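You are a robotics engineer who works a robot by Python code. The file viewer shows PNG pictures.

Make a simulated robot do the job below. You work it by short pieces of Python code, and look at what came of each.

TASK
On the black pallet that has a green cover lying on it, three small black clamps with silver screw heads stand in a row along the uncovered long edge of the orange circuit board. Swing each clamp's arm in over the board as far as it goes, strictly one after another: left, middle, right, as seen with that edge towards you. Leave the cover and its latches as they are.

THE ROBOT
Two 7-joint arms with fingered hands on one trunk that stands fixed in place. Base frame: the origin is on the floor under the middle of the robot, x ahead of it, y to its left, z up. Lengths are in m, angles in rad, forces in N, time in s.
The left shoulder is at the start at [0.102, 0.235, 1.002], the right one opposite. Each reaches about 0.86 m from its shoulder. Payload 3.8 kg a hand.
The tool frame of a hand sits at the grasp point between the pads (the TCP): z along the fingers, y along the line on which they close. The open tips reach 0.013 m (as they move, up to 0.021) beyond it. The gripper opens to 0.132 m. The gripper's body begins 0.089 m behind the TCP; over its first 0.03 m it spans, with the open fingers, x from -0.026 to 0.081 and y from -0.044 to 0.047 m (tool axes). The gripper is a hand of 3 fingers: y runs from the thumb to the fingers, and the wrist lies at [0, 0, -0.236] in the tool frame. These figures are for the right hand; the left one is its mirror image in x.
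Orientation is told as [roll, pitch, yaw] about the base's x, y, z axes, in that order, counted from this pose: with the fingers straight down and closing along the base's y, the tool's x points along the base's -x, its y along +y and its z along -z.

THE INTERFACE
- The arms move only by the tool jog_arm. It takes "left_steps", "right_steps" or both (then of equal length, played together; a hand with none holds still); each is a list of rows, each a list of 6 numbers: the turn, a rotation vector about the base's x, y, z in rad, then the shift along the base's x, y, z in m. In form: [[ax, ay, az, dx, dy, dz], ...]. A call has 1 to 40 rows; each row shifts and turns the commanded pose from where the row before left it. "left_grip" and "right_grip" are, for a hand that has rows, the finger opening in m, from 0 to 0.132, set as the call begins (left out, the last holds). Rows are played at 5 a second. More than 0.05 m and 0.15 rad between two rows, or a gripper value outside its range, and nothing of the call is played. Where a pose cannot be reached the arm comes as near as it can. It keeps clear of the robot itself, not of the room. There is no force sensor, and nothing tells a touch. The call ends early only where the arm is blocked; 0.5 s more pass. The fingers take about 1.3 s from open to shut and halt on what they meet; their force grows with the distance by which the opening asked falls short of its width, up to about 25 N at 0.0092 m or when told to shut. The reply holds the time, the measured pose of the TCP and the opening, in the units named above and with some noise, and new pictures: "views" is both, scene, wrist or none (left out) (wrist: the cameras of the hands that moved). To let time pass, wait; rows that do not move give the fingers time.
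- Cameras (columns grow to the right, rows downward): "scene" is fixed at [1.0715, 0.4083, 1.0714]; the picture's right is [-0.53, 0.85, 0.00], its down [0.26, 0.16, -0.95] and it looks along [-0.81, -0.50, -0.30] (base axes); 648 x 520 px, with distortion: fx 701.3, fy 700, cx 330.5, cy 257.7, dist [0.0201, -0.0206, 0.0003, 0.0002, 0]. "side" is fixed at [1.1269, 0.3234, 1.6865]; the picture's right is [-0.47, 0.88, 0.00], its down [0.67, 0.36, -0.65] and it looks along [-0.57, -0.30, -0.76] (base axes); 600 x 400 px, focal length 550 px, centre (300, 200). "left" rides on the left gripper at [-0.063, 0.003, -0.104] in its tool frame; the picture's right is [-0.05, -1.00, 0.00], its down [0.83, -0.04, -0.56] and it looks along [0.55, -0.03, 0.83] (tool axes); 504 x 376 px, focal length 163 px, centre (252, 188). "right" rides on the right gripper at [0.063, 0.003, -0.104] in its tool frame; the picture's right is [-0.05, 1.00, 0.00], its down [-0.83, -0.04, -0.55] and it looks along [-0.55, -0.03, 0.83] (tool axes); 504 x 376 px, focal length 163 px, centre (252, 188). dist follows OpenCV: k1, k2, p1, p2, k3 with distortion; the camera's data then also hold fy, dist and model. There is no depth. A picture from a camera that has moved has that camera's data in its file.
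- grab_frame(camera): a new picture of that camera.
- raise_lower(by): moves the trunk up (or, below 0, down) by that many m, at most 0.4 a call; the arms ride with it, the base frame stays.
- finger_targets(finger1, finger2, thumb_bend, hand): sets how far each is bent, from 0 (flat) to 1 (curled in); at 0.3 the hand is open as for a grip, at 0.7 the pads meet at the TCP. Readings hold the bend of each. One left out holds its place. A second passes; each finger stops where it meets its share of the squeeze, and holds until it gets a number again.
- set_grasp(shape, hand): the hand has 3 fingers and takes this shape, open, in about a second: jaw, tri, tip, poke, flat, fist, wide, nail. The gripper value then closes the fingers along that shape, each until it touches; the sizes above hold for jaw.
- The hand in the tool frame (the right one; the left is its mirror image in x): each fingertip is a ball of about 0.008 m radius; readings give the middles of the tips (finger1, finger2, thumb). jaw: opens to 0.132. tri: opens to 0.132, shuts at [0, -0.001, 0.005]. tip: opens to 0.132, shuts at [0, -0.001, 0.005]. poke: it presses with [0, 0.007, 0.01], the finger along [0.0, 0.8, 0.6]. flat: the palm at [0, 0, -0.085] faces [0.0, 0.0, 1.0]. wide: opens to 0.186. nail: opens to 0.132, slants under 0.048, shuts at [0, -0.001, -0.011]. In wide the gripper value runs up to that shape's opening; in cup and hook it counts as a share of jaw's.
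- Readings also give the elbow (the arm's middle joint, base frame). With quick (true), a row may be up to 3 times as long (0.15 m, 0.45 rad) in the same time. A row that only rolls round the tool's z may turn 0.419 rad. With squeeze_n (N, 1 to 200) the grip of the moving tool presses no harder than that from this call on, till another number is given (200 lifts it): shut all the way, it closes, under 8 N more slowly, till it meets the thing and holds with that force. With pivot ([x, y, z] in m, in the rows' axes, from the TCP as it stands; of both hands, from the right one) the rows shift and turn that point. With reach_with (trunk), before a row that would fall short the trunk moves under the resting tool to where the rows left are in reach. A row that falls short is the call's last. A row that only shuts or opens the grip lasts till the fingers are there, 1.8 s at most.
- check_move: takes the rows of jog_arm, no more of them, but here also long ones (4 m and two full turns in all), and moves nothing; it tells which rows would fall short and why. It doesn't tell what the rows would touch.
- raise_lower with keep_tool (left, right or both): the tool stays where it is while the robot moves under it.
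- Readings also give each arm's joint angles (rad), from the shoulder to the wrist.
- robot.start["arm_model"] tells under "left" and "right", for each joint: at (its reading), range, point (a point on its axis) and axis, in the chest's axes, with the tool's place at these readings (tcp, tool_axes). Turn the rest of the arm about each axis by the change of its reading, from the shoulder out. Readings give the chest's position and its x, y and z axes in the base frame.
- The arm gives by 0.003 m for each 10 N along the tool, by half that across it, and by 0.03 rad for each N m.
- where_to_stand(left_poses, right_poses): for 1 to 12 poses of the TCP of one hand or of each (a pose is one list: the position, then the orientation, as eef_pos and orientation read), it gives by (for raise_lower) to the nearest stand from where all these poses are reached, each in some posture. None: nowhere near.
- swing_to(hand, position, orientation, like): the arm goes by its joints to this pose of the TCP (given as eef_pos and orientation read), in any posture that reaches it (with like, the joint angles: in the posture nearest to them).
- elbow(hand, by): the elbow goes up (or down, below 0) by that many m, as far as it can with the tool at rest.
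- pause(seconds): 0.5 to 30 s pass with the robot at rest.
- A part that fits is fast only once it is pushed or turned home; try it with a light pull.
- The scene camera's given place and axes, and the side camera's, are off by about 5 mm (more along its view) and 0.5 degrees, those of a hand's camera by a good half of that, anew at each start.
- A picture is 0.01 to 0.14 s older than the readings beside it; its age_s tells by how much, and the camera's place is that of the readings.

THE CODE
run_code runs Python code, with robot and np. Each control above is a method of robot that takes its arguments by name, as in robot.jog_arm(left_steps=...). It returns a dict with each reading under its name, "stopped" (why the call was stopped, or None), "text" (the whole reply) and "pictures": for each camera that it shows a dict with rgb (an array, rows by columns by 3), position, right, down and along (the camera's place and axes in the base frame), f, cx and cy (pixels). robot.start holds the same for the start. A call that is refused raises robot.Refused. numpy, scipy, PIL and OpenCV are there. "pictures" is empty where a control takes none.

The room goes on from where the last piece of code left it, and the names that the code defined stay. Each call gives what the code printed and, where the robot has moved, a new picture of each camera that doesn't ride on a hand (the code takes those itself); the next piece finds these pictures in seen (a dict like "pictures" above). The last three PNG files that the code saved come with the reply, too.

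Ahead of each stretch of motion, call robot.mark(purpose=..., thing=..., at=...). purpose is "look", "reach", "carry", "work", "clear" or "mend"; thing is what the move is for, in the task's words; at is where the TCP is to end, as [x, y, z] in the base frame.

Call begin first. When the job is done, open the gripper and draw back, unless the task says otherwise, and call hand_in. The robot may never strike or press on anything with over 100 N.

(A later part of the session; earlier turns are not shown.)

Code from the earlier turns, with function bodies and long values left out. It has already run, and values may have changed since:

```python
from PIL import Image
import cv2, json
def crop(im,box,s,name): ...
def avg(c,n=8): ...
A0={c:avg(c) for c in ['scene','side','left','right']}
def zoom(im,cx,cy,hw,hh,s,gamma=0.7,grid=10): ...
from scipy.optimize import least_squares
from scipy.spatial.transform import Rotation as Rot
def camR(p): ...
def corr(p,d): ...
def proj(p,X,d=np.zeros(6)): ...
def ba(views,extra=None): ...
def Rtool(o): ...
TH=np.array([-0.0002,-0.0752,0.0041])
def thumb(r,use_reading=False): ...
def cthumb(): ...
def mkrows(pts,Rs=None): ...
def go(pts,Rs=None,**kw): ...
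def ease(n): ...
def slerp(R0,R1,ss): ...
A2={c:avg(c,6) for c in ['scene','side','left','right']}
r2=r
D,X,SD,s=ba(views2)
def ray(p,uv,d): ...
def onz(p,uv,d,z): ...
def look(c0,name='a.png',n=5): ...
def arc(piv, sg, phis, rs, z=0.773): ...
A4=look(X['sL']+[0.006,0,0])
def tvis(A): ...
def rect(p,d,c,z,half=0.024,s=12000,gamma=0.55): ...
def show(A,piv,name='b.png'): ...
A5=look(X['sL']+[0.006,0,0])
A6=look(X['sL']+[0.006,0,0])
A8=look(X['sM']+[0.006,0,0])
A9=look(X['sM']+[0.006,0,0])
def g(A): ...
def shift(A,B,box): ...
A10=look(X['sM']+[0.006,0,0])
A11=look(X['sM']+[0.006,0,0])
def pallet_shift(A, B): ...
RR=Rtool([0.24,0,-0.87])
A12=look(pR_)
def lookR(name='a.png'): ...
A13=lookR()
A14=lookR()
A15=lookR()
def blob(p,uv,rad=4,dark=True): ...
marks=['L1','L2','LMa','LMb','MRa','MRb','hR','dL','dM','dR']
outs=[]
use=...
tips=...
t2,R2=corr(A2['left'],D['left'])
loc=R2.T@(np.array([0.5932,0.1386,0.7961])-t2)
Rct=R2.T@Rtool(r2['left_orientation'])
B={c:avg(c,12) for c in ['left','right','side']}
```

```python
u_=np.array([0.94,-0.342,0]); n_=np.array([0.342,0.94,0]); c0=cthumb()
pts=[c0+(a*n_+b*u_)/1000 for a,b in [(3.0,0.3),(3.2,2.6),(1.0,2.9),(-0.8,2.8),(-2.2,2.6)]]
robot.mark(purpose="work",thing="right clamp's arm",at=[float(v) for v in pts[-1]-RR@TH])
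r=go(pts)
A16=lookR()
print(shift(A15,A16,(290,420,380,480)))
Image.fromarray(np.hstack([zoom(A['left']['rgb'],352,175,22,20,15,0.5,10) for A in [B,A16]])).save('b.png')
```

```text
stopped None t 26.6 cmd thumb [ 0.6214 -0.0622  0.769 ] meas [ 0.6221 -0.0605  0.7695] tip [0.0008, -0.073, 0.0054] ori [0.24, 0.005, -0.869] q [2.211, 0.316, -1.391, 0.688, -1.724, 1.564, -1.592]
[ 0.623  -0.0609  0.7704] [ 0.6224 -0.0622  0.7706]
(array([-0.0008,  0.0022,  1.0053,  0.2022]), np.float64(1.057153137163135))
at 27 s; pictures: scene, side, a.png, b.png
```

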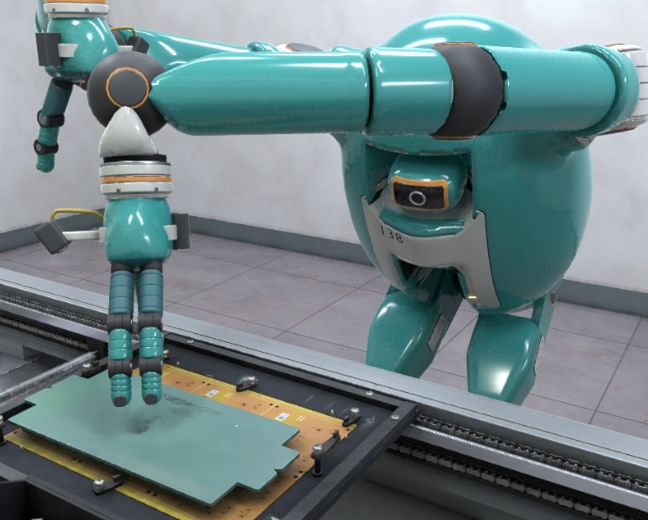

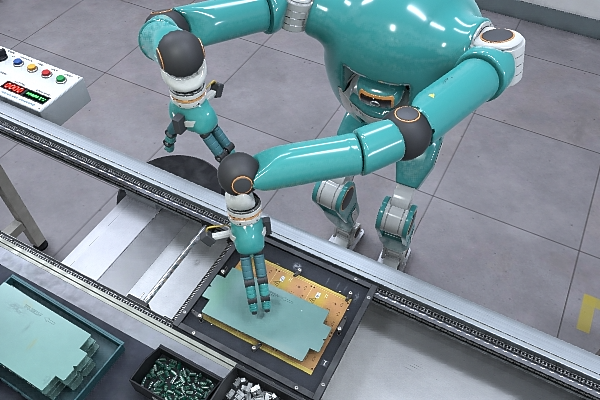

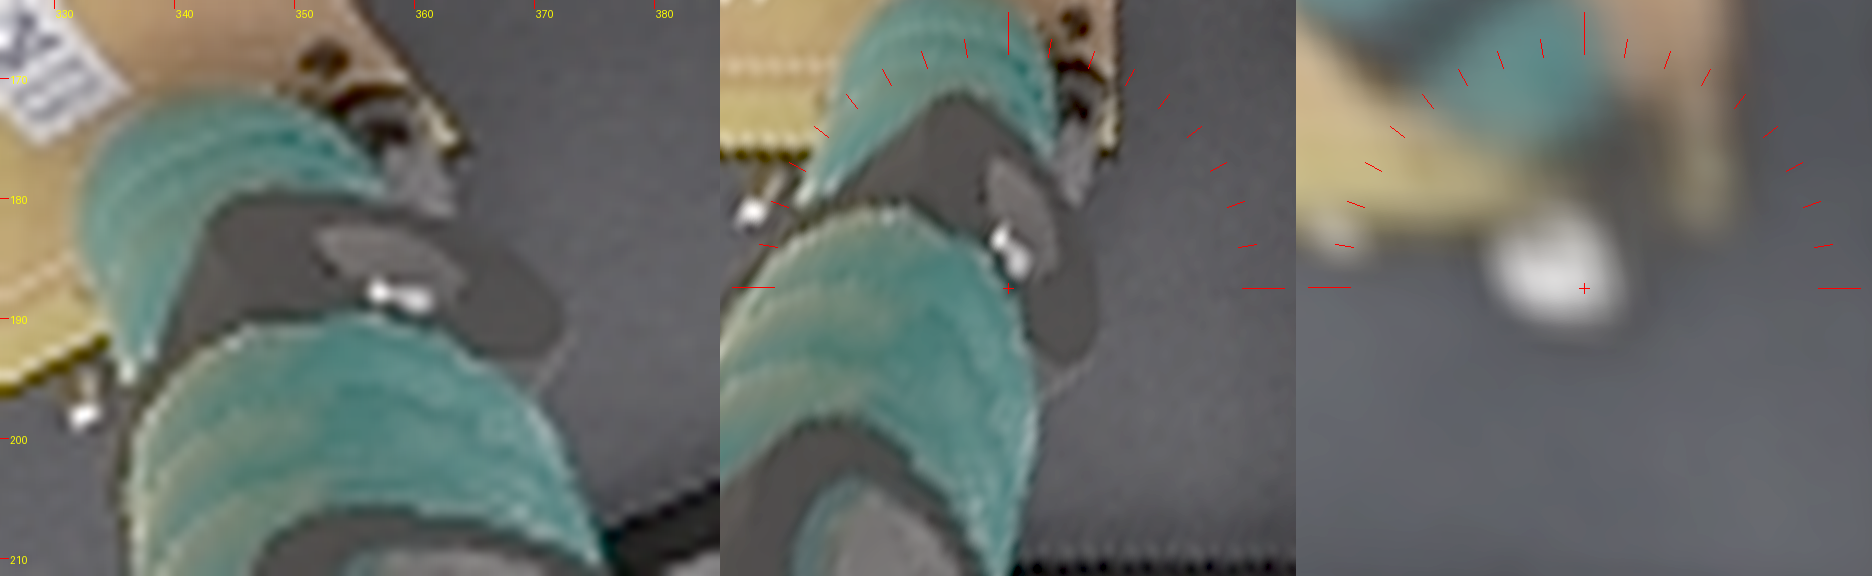

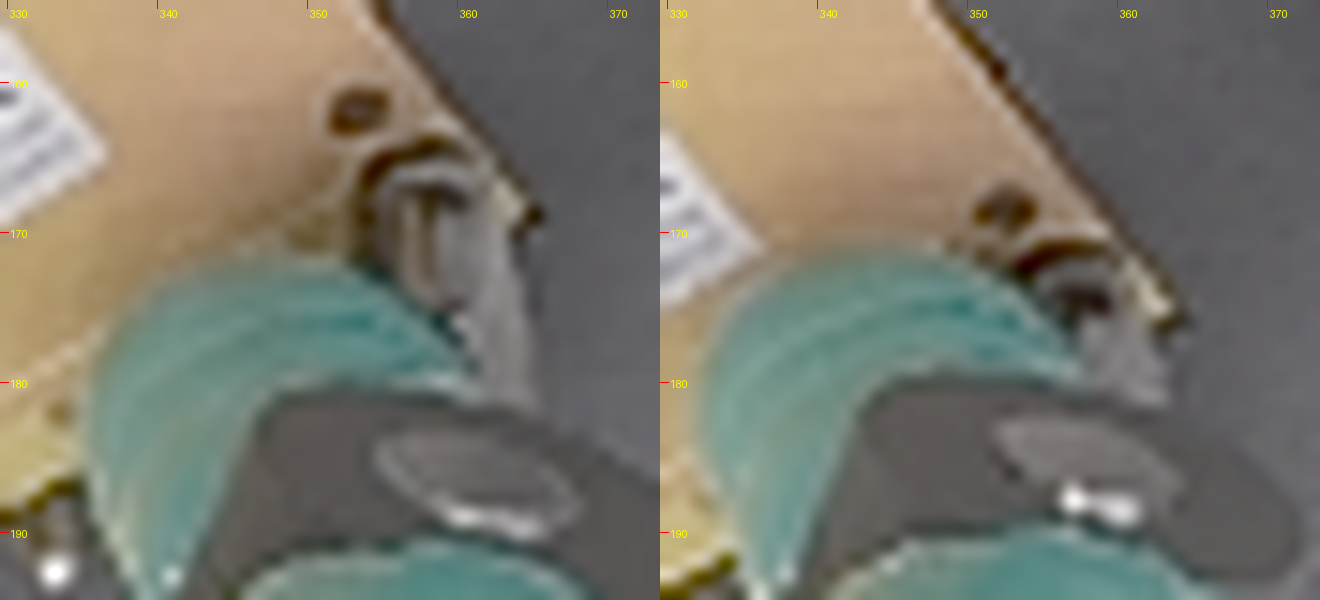

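```python
def thumb_on_board(A,tip,shf,manual):
    A['m']={}
    for n in ['dL','dM','dR']:
        b=blob(A['left'],proj(A['left'],X[n]+shf,D['left']))
        if b is not None: A['m'][n]=b
    A['m'].update({k:np.array(v) for k,v in manual.items()})
    ns=list(A['m']); t,R=corr(A['left'],D['left'])
    def mk(x):
        Rn=Rot.from_rotvec(x[3:]).as_matrix()@R; p=dict(A['left']); p['position']=t+x[:3]; p['right'],p['down'],p['along']=Rn.T; return p,Rn
    def f(x):
        p,_=mk(x); return np.r_[(proj(p,np.array([X[n] for n in ns]))-np.array([A['m'][n] for n in ns])).ravel()/0.25,x[3:]/np.array([.003,.003,.02])]
    s=least_squares(f,np.zeros(6),x_scale=0.01); p,Rn=mk(s.x)
    th=p['position']+Rn@(loc+Rct@(np.array(tip)-np.array([0.0004,-0.0762,0.0039])))
    print(ns,'cost',round(s.cost,1),s.x,'thumb',th,'h',round(th[2]-X['dM'][2],4),'along/across',(th-X['sR'])@u_,(th-X['sR'])@n_)
    return p
p16=thumb_on_board(A16,[0.0008,-0.073,0.0054],[0.002,0.002,0],dict(hR=(352.4,168.5),cR=(364.2,175.8)))
p15=thumb_on_board(A15,tips['A15'],[0.0015,0.002,0],dict(hR=(353.4,161.7),cR=(365.0,168.7)))
p14=thumb_on_board(A14,tips['A14'],[0.0002,0.0025,0],dict(hR=(356.1,161.5),cR=(367.9,168.7)))
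p13=thumb_on_board(A13,tips['A13'],[0.0002,0.003,0],dict(hR=(359.2,157.4),cR=(371.3,164.9)))
Z=np.zeros(6)
Image.fromarray(np.vstack([np.hstack([rect(p,Z,X['sR'],z,s=10000) for p in [p13,p14,p15,p16]]) for z in [0.7645,0.7693]])).save('a.png')
```

```text
['dL', 'dM', 'dR', 'hR', 'cR'] cost 22.7 [-0.0006 -0.0011  0.0016 -0.0061 -0.0002  0.0053] thumb [ 0.6247 -0.0607  0.7712] h 0.01 along/across 0.01683280248883979 0.011259108174732493
['dL', 'dM', 'dR', 'hR', 'cR'] cost 19.3 [-0.0007 -0.001   0.0009 -0.0029  0.0004  0.0058] thumb [ 0.6205 -0.0601  0.774 ] h 0.0127 along/across 0.012682199563641588 0.010426182096825451
['dL', 'dM', 'dR', 'hR', 'cR'] cost 16.0 [ 0.0005 -0.0014 -0.0002 -0.002   0.0002  0.0099] thumb [ 0.6195 -0.0584  0.774 ] h 0.0128 along/across 0.011169423947250132 0.01170297667277159
['dL', 'dM', 'dR', 'hR', 'cR'] cost 16.8 [ 0.0012 -0.0018  0.0007 -0.0021  0.0001  0.0091] thumb [ 0.6193 -0.0541  0.7728] h 0.0116 along/across 0.00952023614302495 0.01569733301176767
at 27 s; pictures: a.png
```

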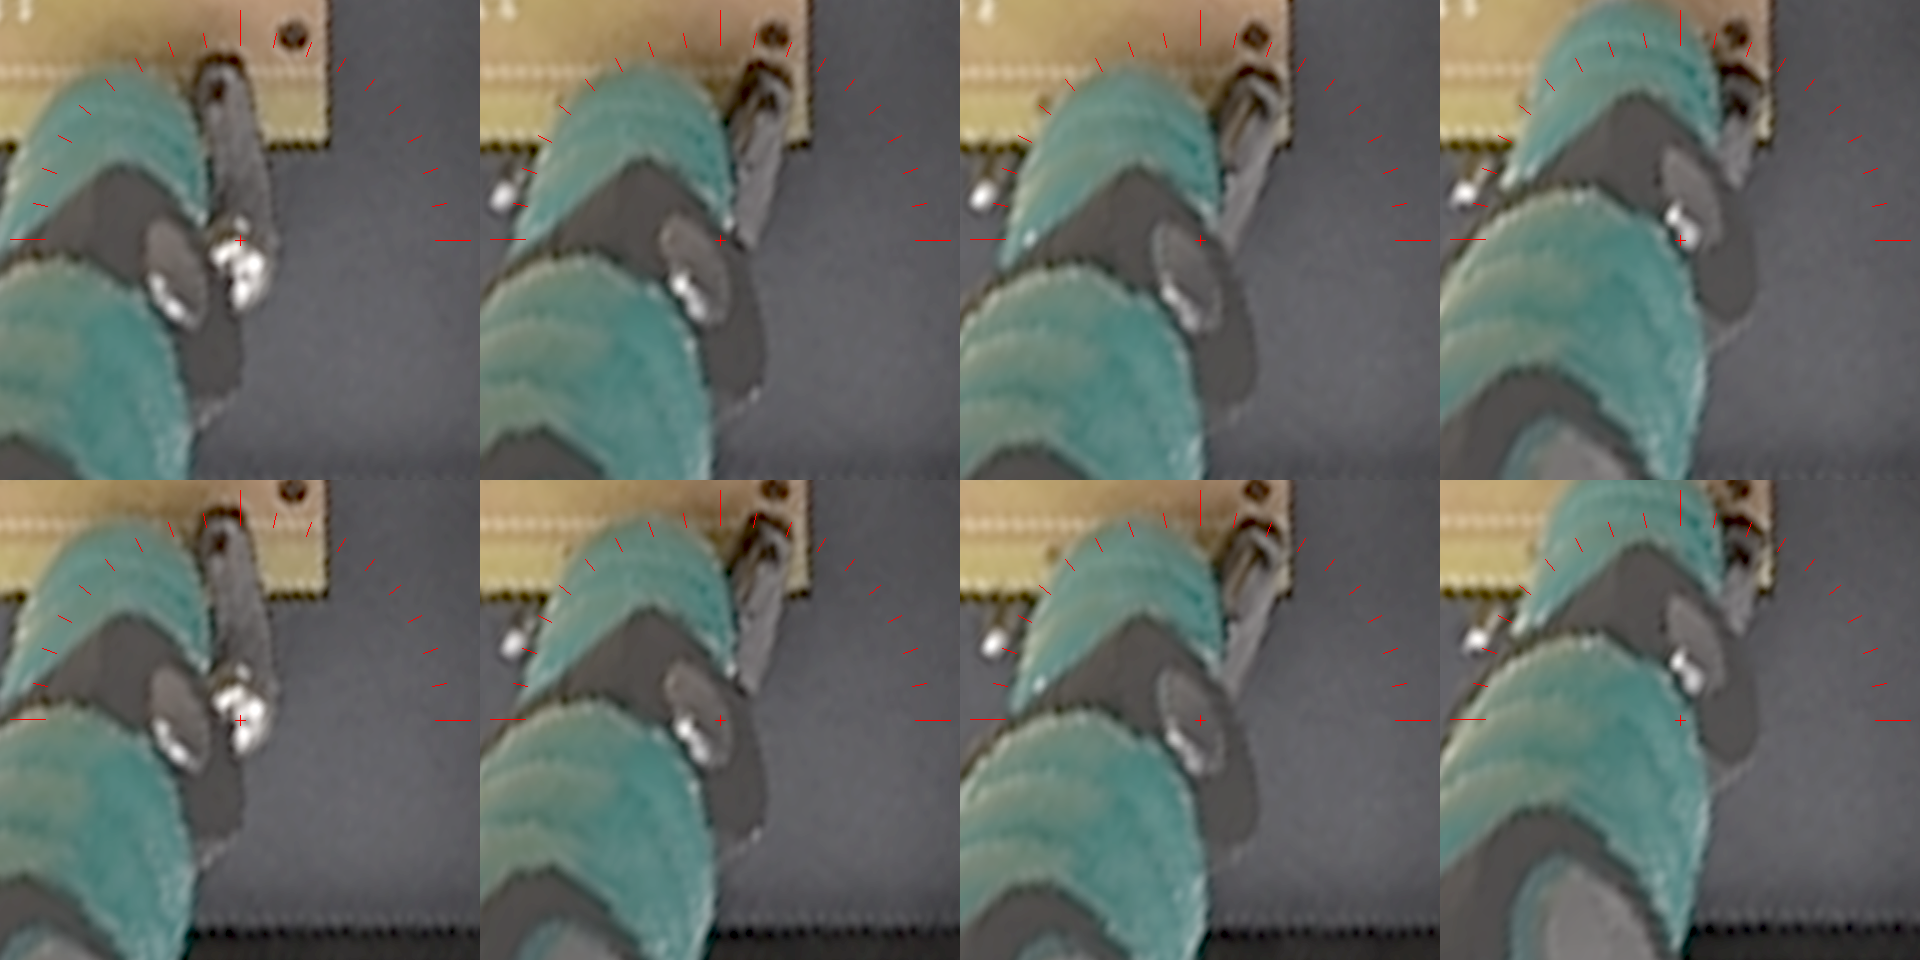

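```python
c0=cthumb()
pts=[c0+(a*n_+b*u_+np.array([0,0,z]))/1000 for a,b,z in [(-0.8,-0.3,1.0),(-1.8,-0.6,1.1),(-2.6,-0.8,1.1)]]
robot.mark(purpose="work",thing="right clamp's arm",at=[float(v) for v in pts[-1]-RR@TH])
r=go(pts)
A17=lookR()
print(shift(A16,A17,(290,420,380,480)))
Image.fromarray(np.hstack([zoom(A['left']['rgb'],352,175,22,20,15,0.5,10) for A in [A16,A17]])).save('b.png')
```

```text
stopped None t 27.7 cmd thumb [ 0.6198 -0.0643  0.7701] meas [ 0.6215 -0.0617  0.7723] tip [-0.0003, -0.0732, 0.0038] ori [0.242, 0.005, -0.869] q [2.213, 0.319, -1.391, 0.702, -1.726, 1.569, -1.581]
[ 0.6198 -0.061   0.7735] [ 0.6208 -0.0643  0.7717]
(array([-1.3054, -1.6516,  0.991 ,  0.7105]), np.float64(5.0331779833099395))
at 28 s; pictures: scene, side, a.png, b.png
```

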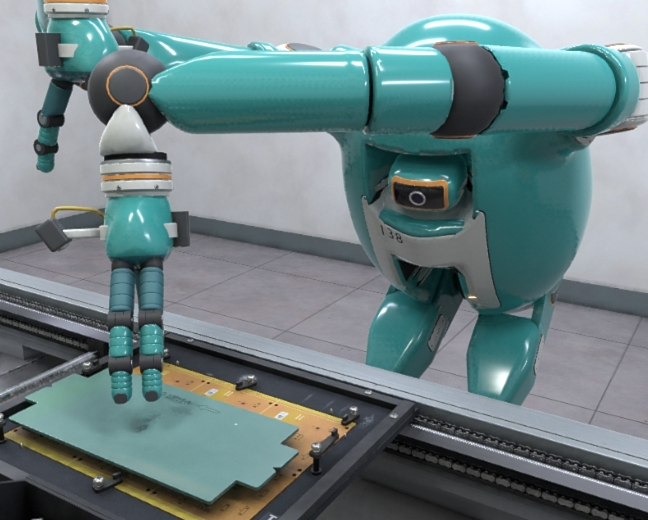

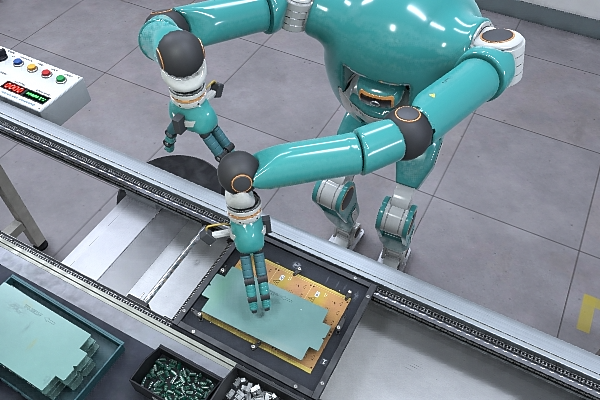

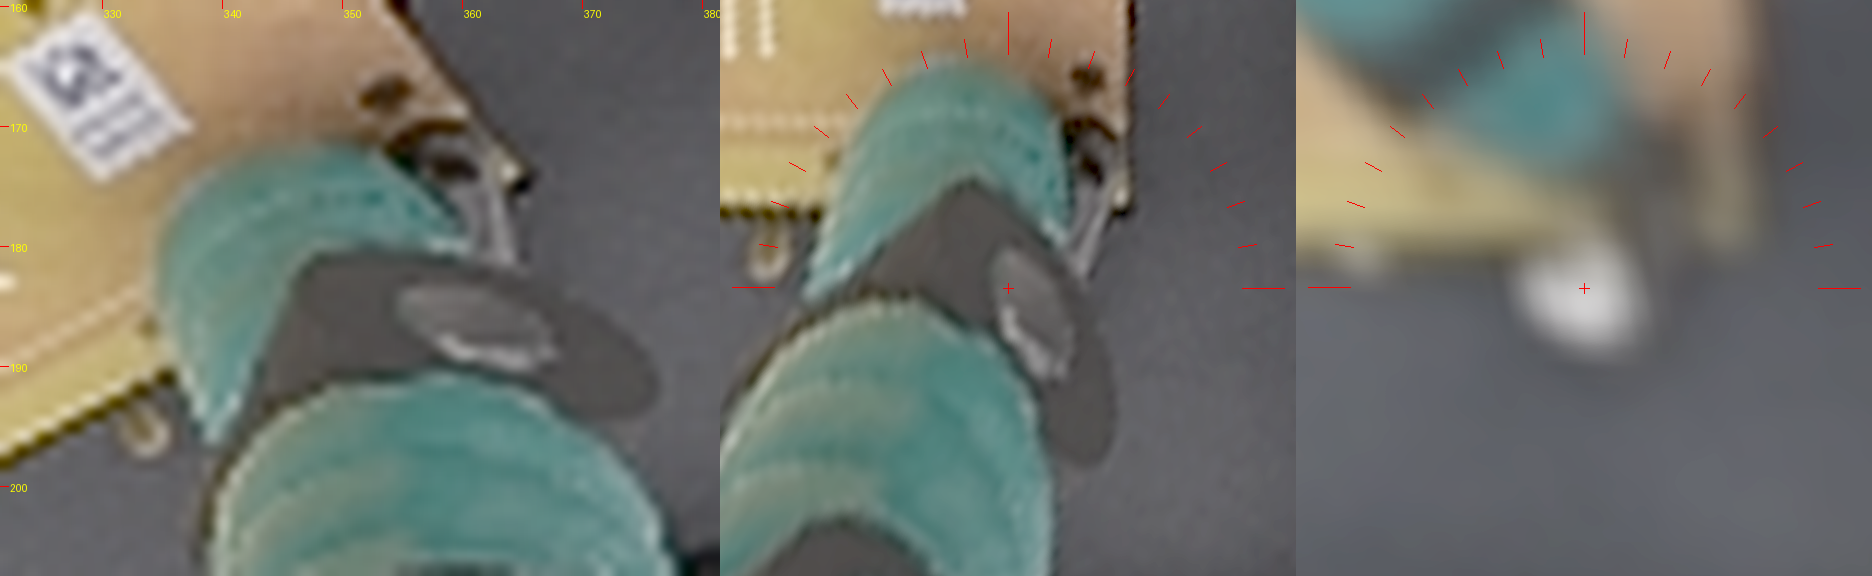

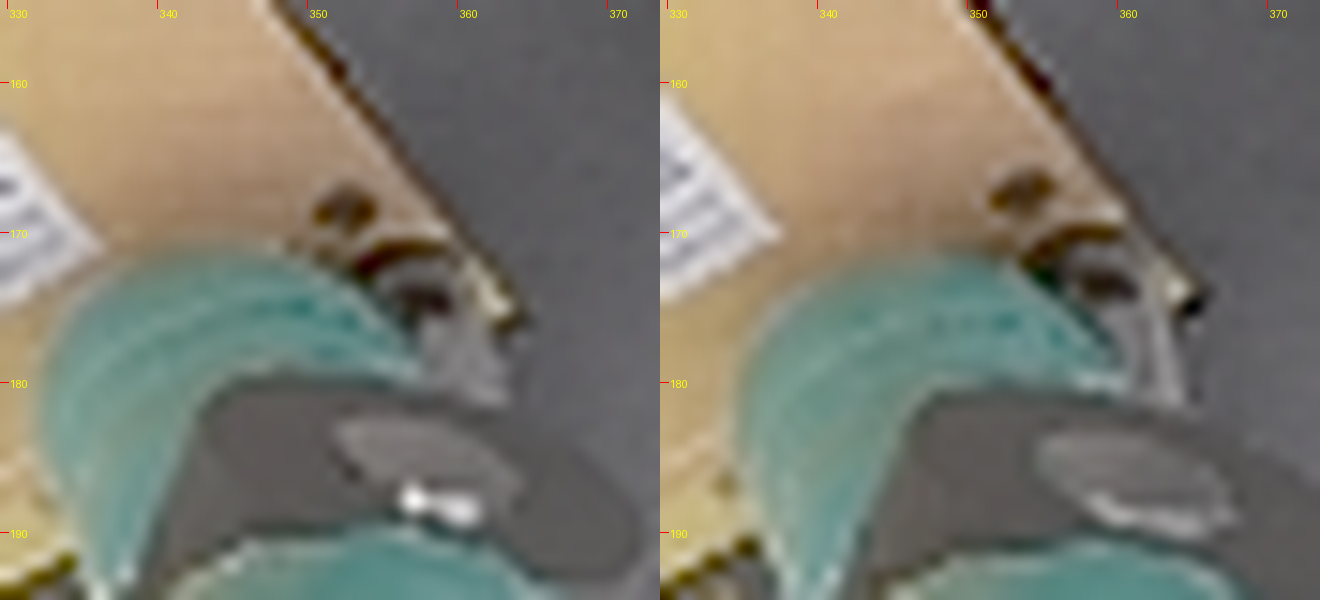

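```python
def pnp(A,tip,ns):
    m={}
    for n in ns:
        uv=proj(A['left'],X[n],D['left'])
        if 6<uv[0]<498:
            b=blob(A['left'],uv,rad=3 if n in('L2',) else 4)
            if b is not None: m[n]=b
    ns=list(m); t,R=corr(A['left'],D['left'])
    def mk(x):
        Rn=Rot.from_rotvec(x[3:]).as_matrix()@R; p=dict(A['left']); p['position']=t+x[:3]; p['right'],p['down'],p['along']=Rn.T; return p,Rn
    def f(x):
        p,_=mk(x); return np.r_[(proj(p,np.array([X[n] for n in ns]))-np.array([m[n] for n in ns])).ravel()/0.25,x[3:]/np.array([.003,.003,.005])]
    s=least_squares(f,np.zeros(6),x_scale=0.01,loss='soft_l1'); p,Rn=mk(s.x)
    return p['position']+Rn@(loc+Rct@(np.array(tip)-np.array([0.0004,-0.0762,0.0039]))),s.cost
for nm,A,tip,pn,th in [('A4',A4,[0.0004,-0.0762,0.0039],'sL',75),('A5',A5,[0.0004,-0.0762,0.0039],'sL',89),('A6',A6,[0.001,-0.0754,0.0031],'sL',89),('A8',A8,[-0.0004,-0.0769,0.0029],'sM',78),('A9',A9,[0.0001,-0.0763,0.0041],'sM',78)]:
    t,c=pnp(A,tip,['L2','dL','LMa','LMb','dM','MRa','MRb','dR'] if pn=='sL' else ['dL','LMa','LMb','dM','MRa','MRb','dR'])
    a=np.radians(th); uu=np.array([np.sin(a),-np.cos(a),0]); nn=np.array([np.cos(a),np.sin(a),0]); d=t-X[pn]
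    h=t[2]-0.7693; ac=-(d@nn)
    print(nm,round(c,1),'along',round(d@uu*1000,1),'across',round(ac*1000,1),'above tab',round(h*1000,1),'ball centre to tab edge',round(np.hypot(h,ac-0.00125)*1000,1))
```

```text
A4 0.3 along 13.3 across 8.7 above tab 4.4 ball centre to tab edge 8.6
A5 0.4 along 13.3 across 7.1 above tab 5.6 ball centre to tab edge 8.1
A6 0.4 along 12.3 across 4.1 above tab 6.7 ball centre to tab edge 7.3
A8 0.9 along 14.7 across 4.6 above tab 5.8 ball centre to tab edge 6.7
A9 1.1 along 15.0 across 3.2 above tab 5.9 ball centre to tab edge 6.2
at 28 s; pictures: none, as the robot has not moved
```

```python
c0=cthumb()
p1=c0+0.005*n_+[0,0,0.0005]; p2=c0+0.011*n_+[0,0,0.004]; p3=c0+0.015*n_+[0,0,0.017]
end=np.array([0.555,0.13,0.905])
def bez(s): 
    P0,P1,P2=p3,p3+np.array([0,0.012,0.085]),end
    return (1-s)**2*P0+2*s*(1-s)*P1+s*s*P2
ss=[0.12,0.27,0.43,0.58,0.72,0.84,0.93,0.985,1.0]
pts=[p1,p2,p3]+[bez(s) for s in ss]
RE=Rtool([0.1,0,-0.3]); Rs=[RR]*3+slerp(RR,RE,[0.04,0.18,0.36,0.54,0.7,0.84,0.93,0.985,1.0])
rows,_,_=mkrows(pts,Rs); print(np.abs(np.array(rows)).max(0),np.linalg.norm(np.array(rows)[:,3:],axis=1).max())
ck=robot.check_move(left_steps=rows)['text']; print(ck)
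if 'every row is in reach' in ck:
    robot.mark(purpose="clear",thing="right clamp's arm",at=[float(v) for v in end-RE@TH])
    r=go(pts,Rs)
    AF={c:avg(c,8) for c in ['scene','side','left','right']}
    Image.fromarray(np.vstack([zoom(A['scene']['rgb'],210,425,210,95,4,0.8,20) for A in [A0,AF]])).save('a.png')
    Image.fromarray(np.hstack([zoom(A['side']['rgb'],285,310,105,90,4,0.8,20) for A in [A0,AF]])).save('b.png')
    Image.fromarray(np.vstack([np.hstack([rect(AF[c],D[c],X[n],0.7645,s=9000) for n in ['sL','sM','sR']]) for c in ['left','scene']])).save('c.png')
```

```text
[0.0213 0.0141 0.1024 0.0184 0.0354 0.021 ] 0.041817815905101696
every row is in reach
left fingertips at the last pose, as now bent (base frame): [[0.611, 0.269, 0.92], [0.588, 0.276, 0.92], [0.556, 0.131, 0.906]]
stopped None t 30.8 cmd thumb [0.555 0.13  0.905] meas [0.5542 0.1319 0.9066] tip [0.0004, -0.0747, 0.0044] ori [0.098, -0.005, -0.296] q [2.236, 1.127, -1.272, 1.522, -1.422, 1.813, -0.96]
at 31 s; pictures: scene, side, a.png, b.png, c.png
```

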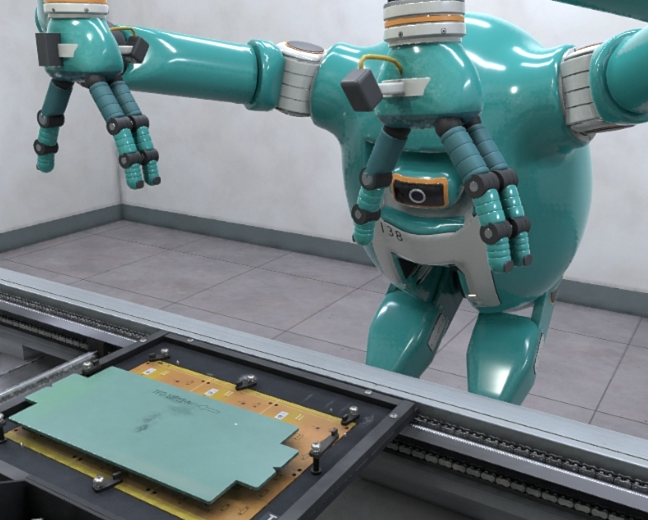

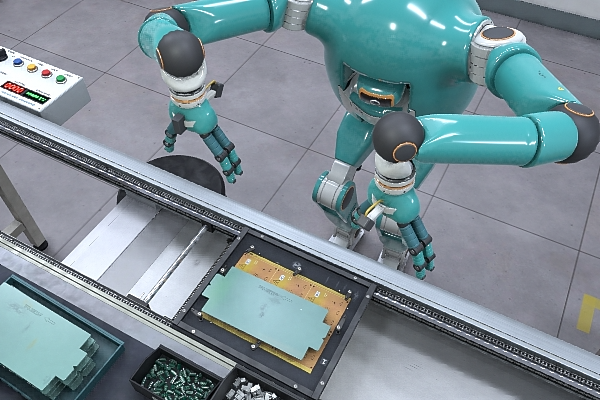

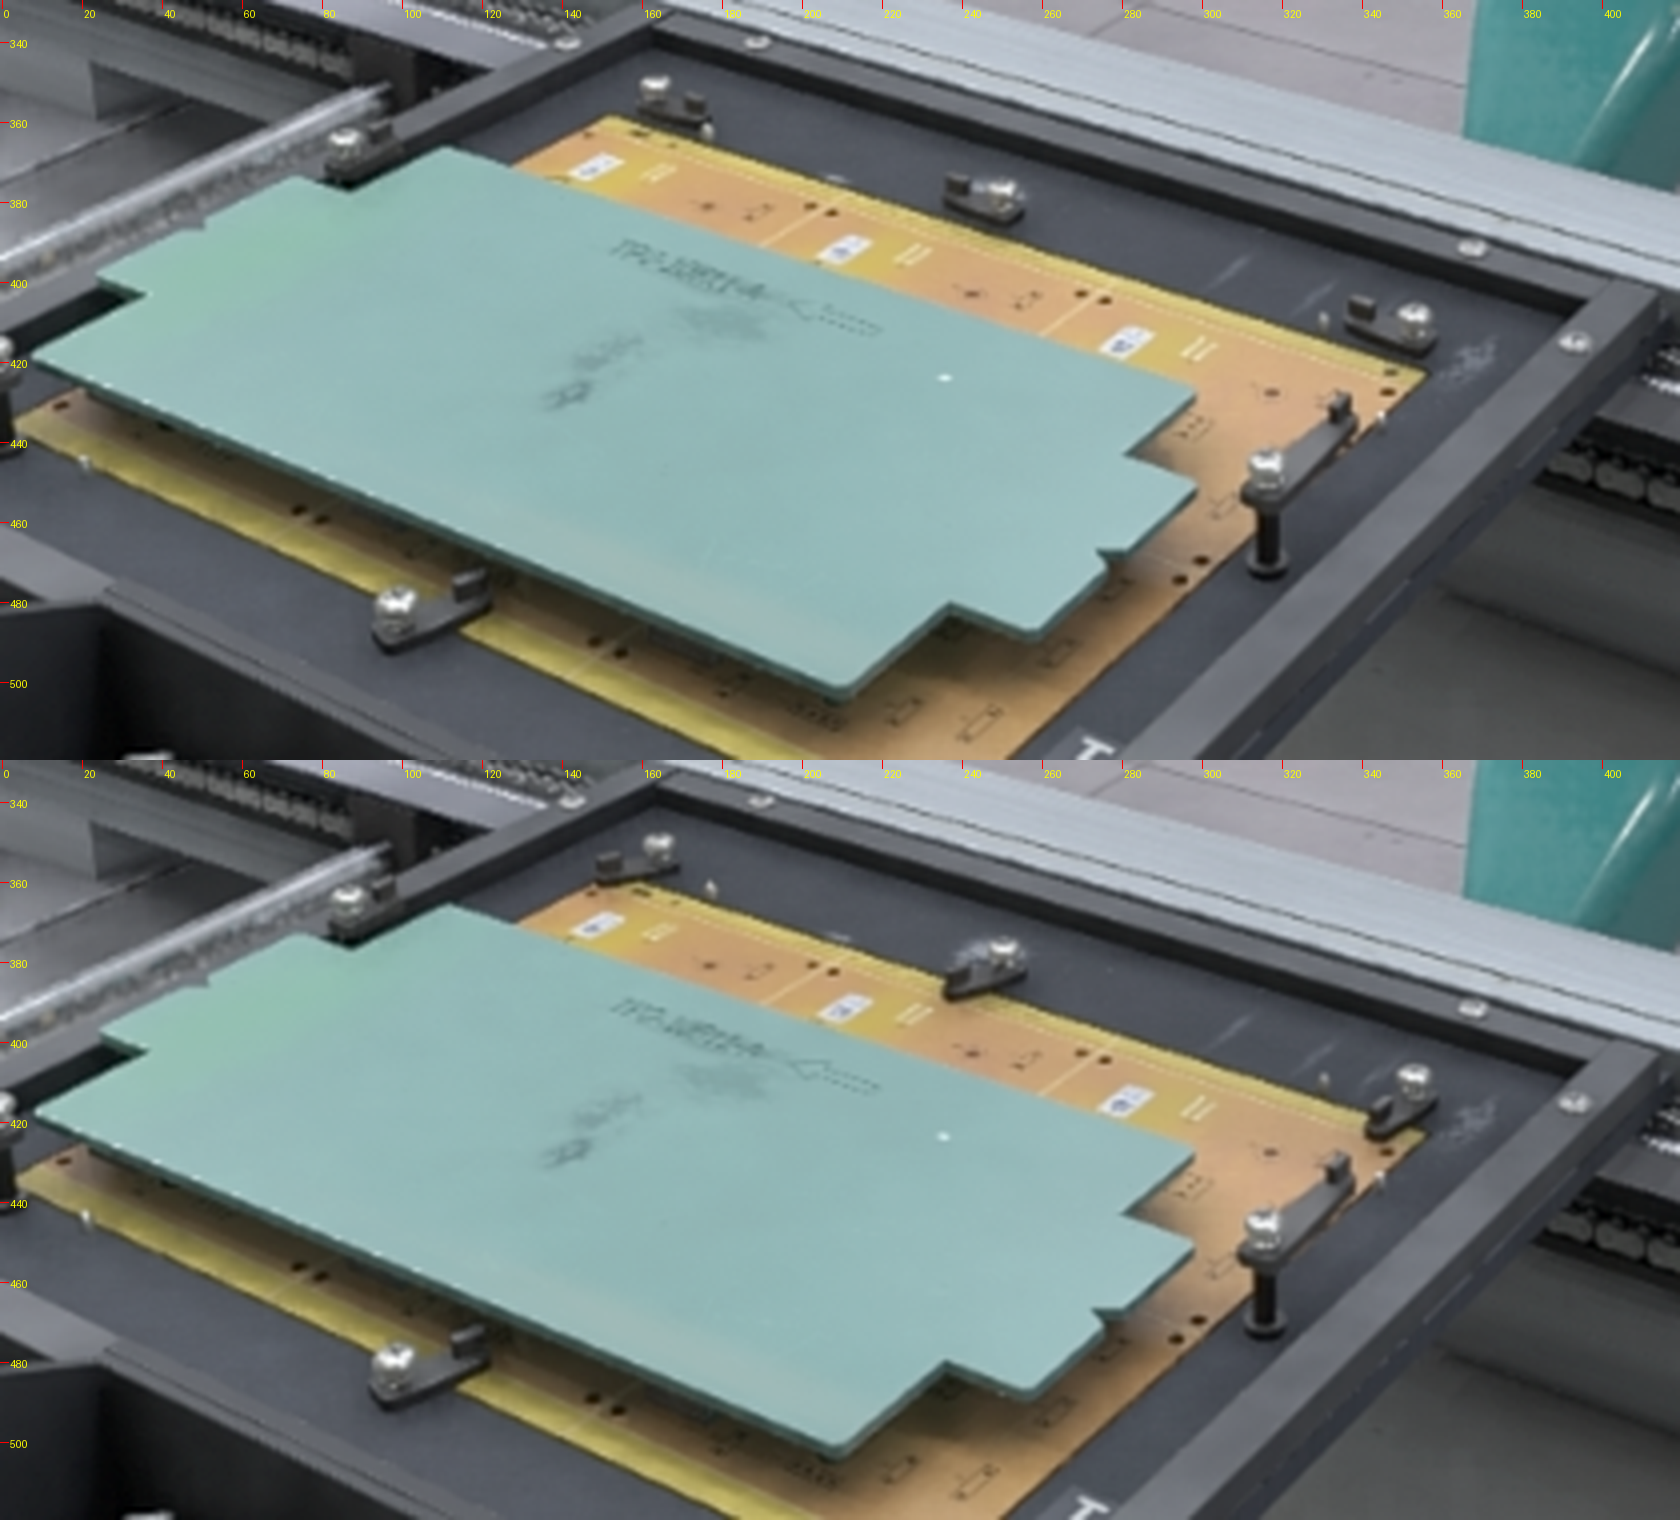

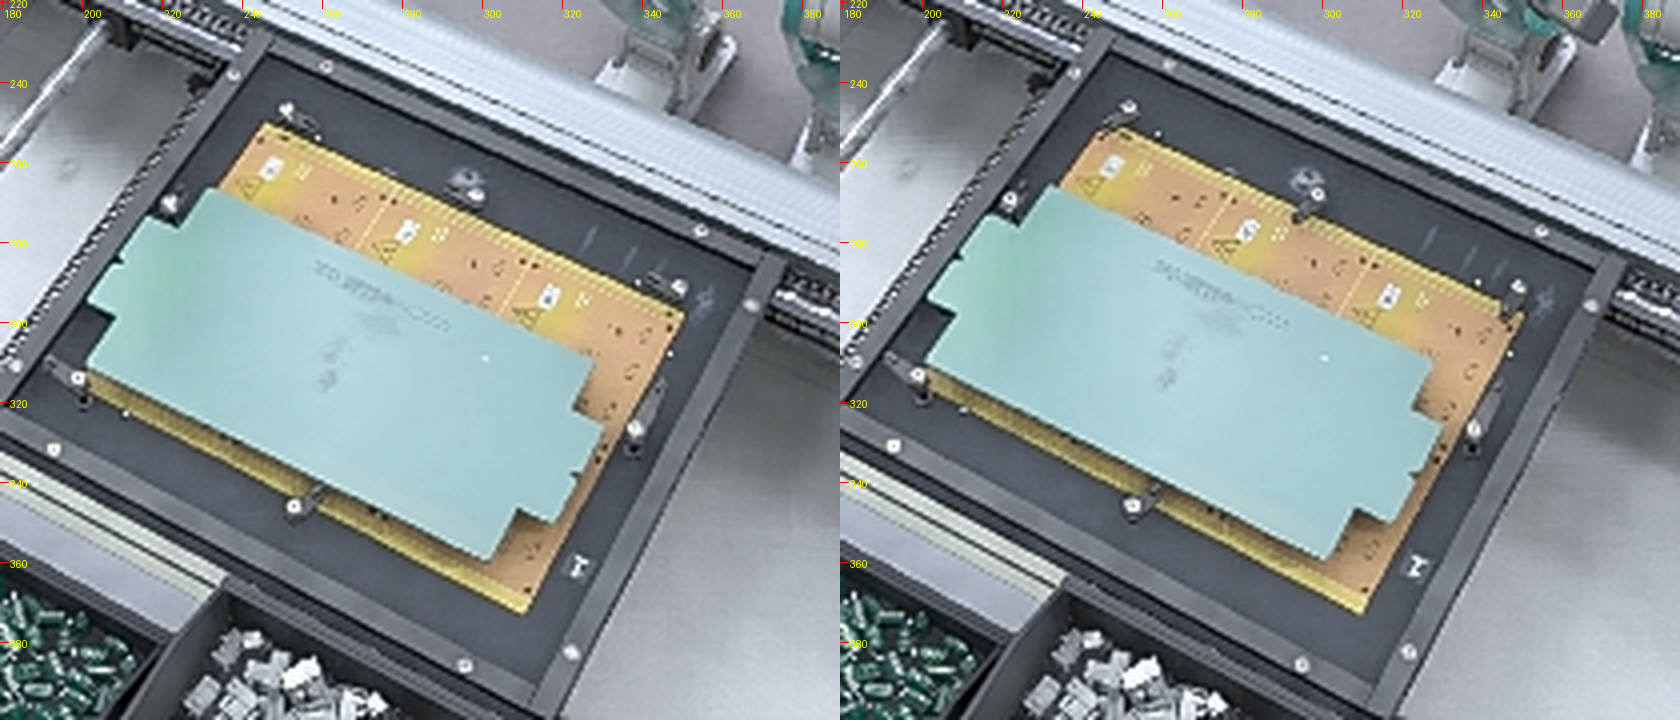

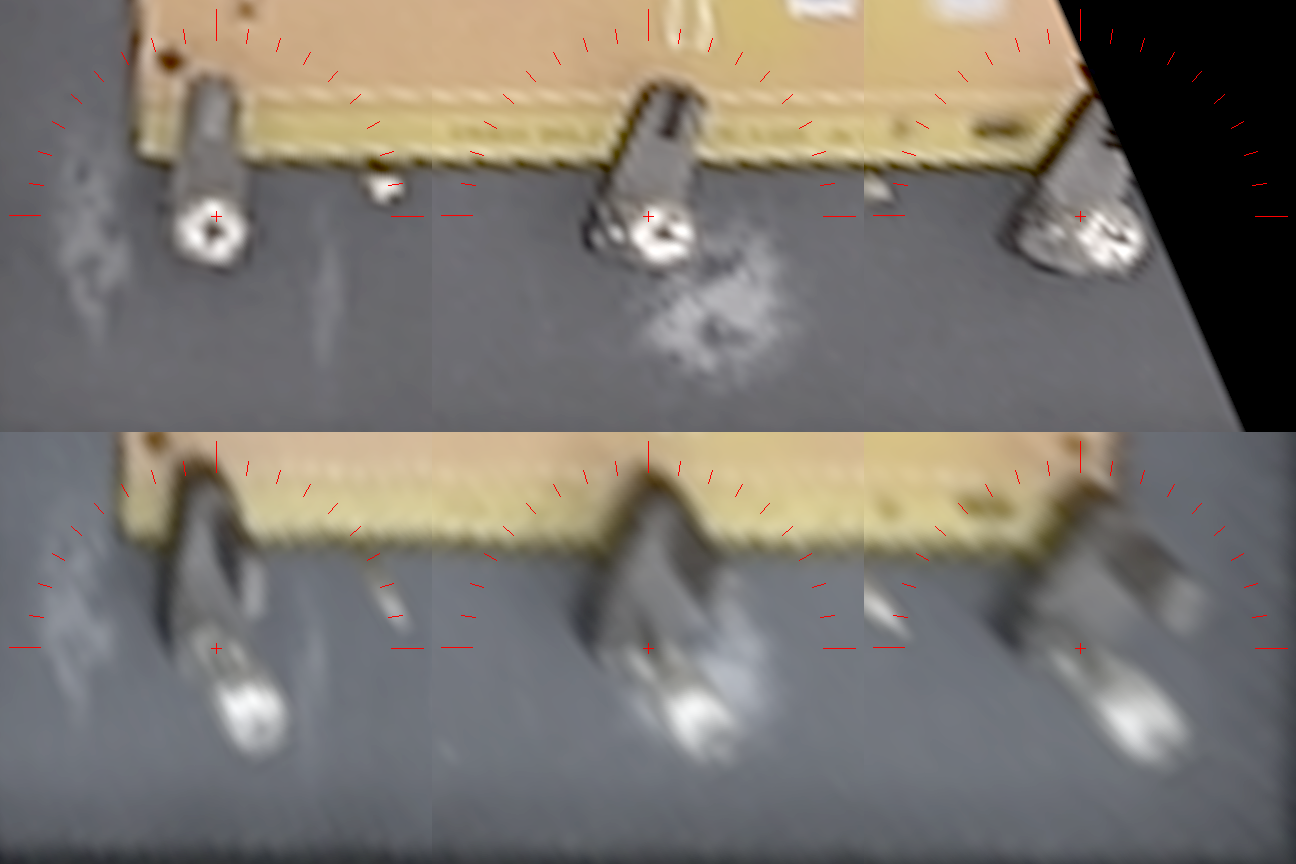

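Request:
hand_in()

```text
Handed in.
```

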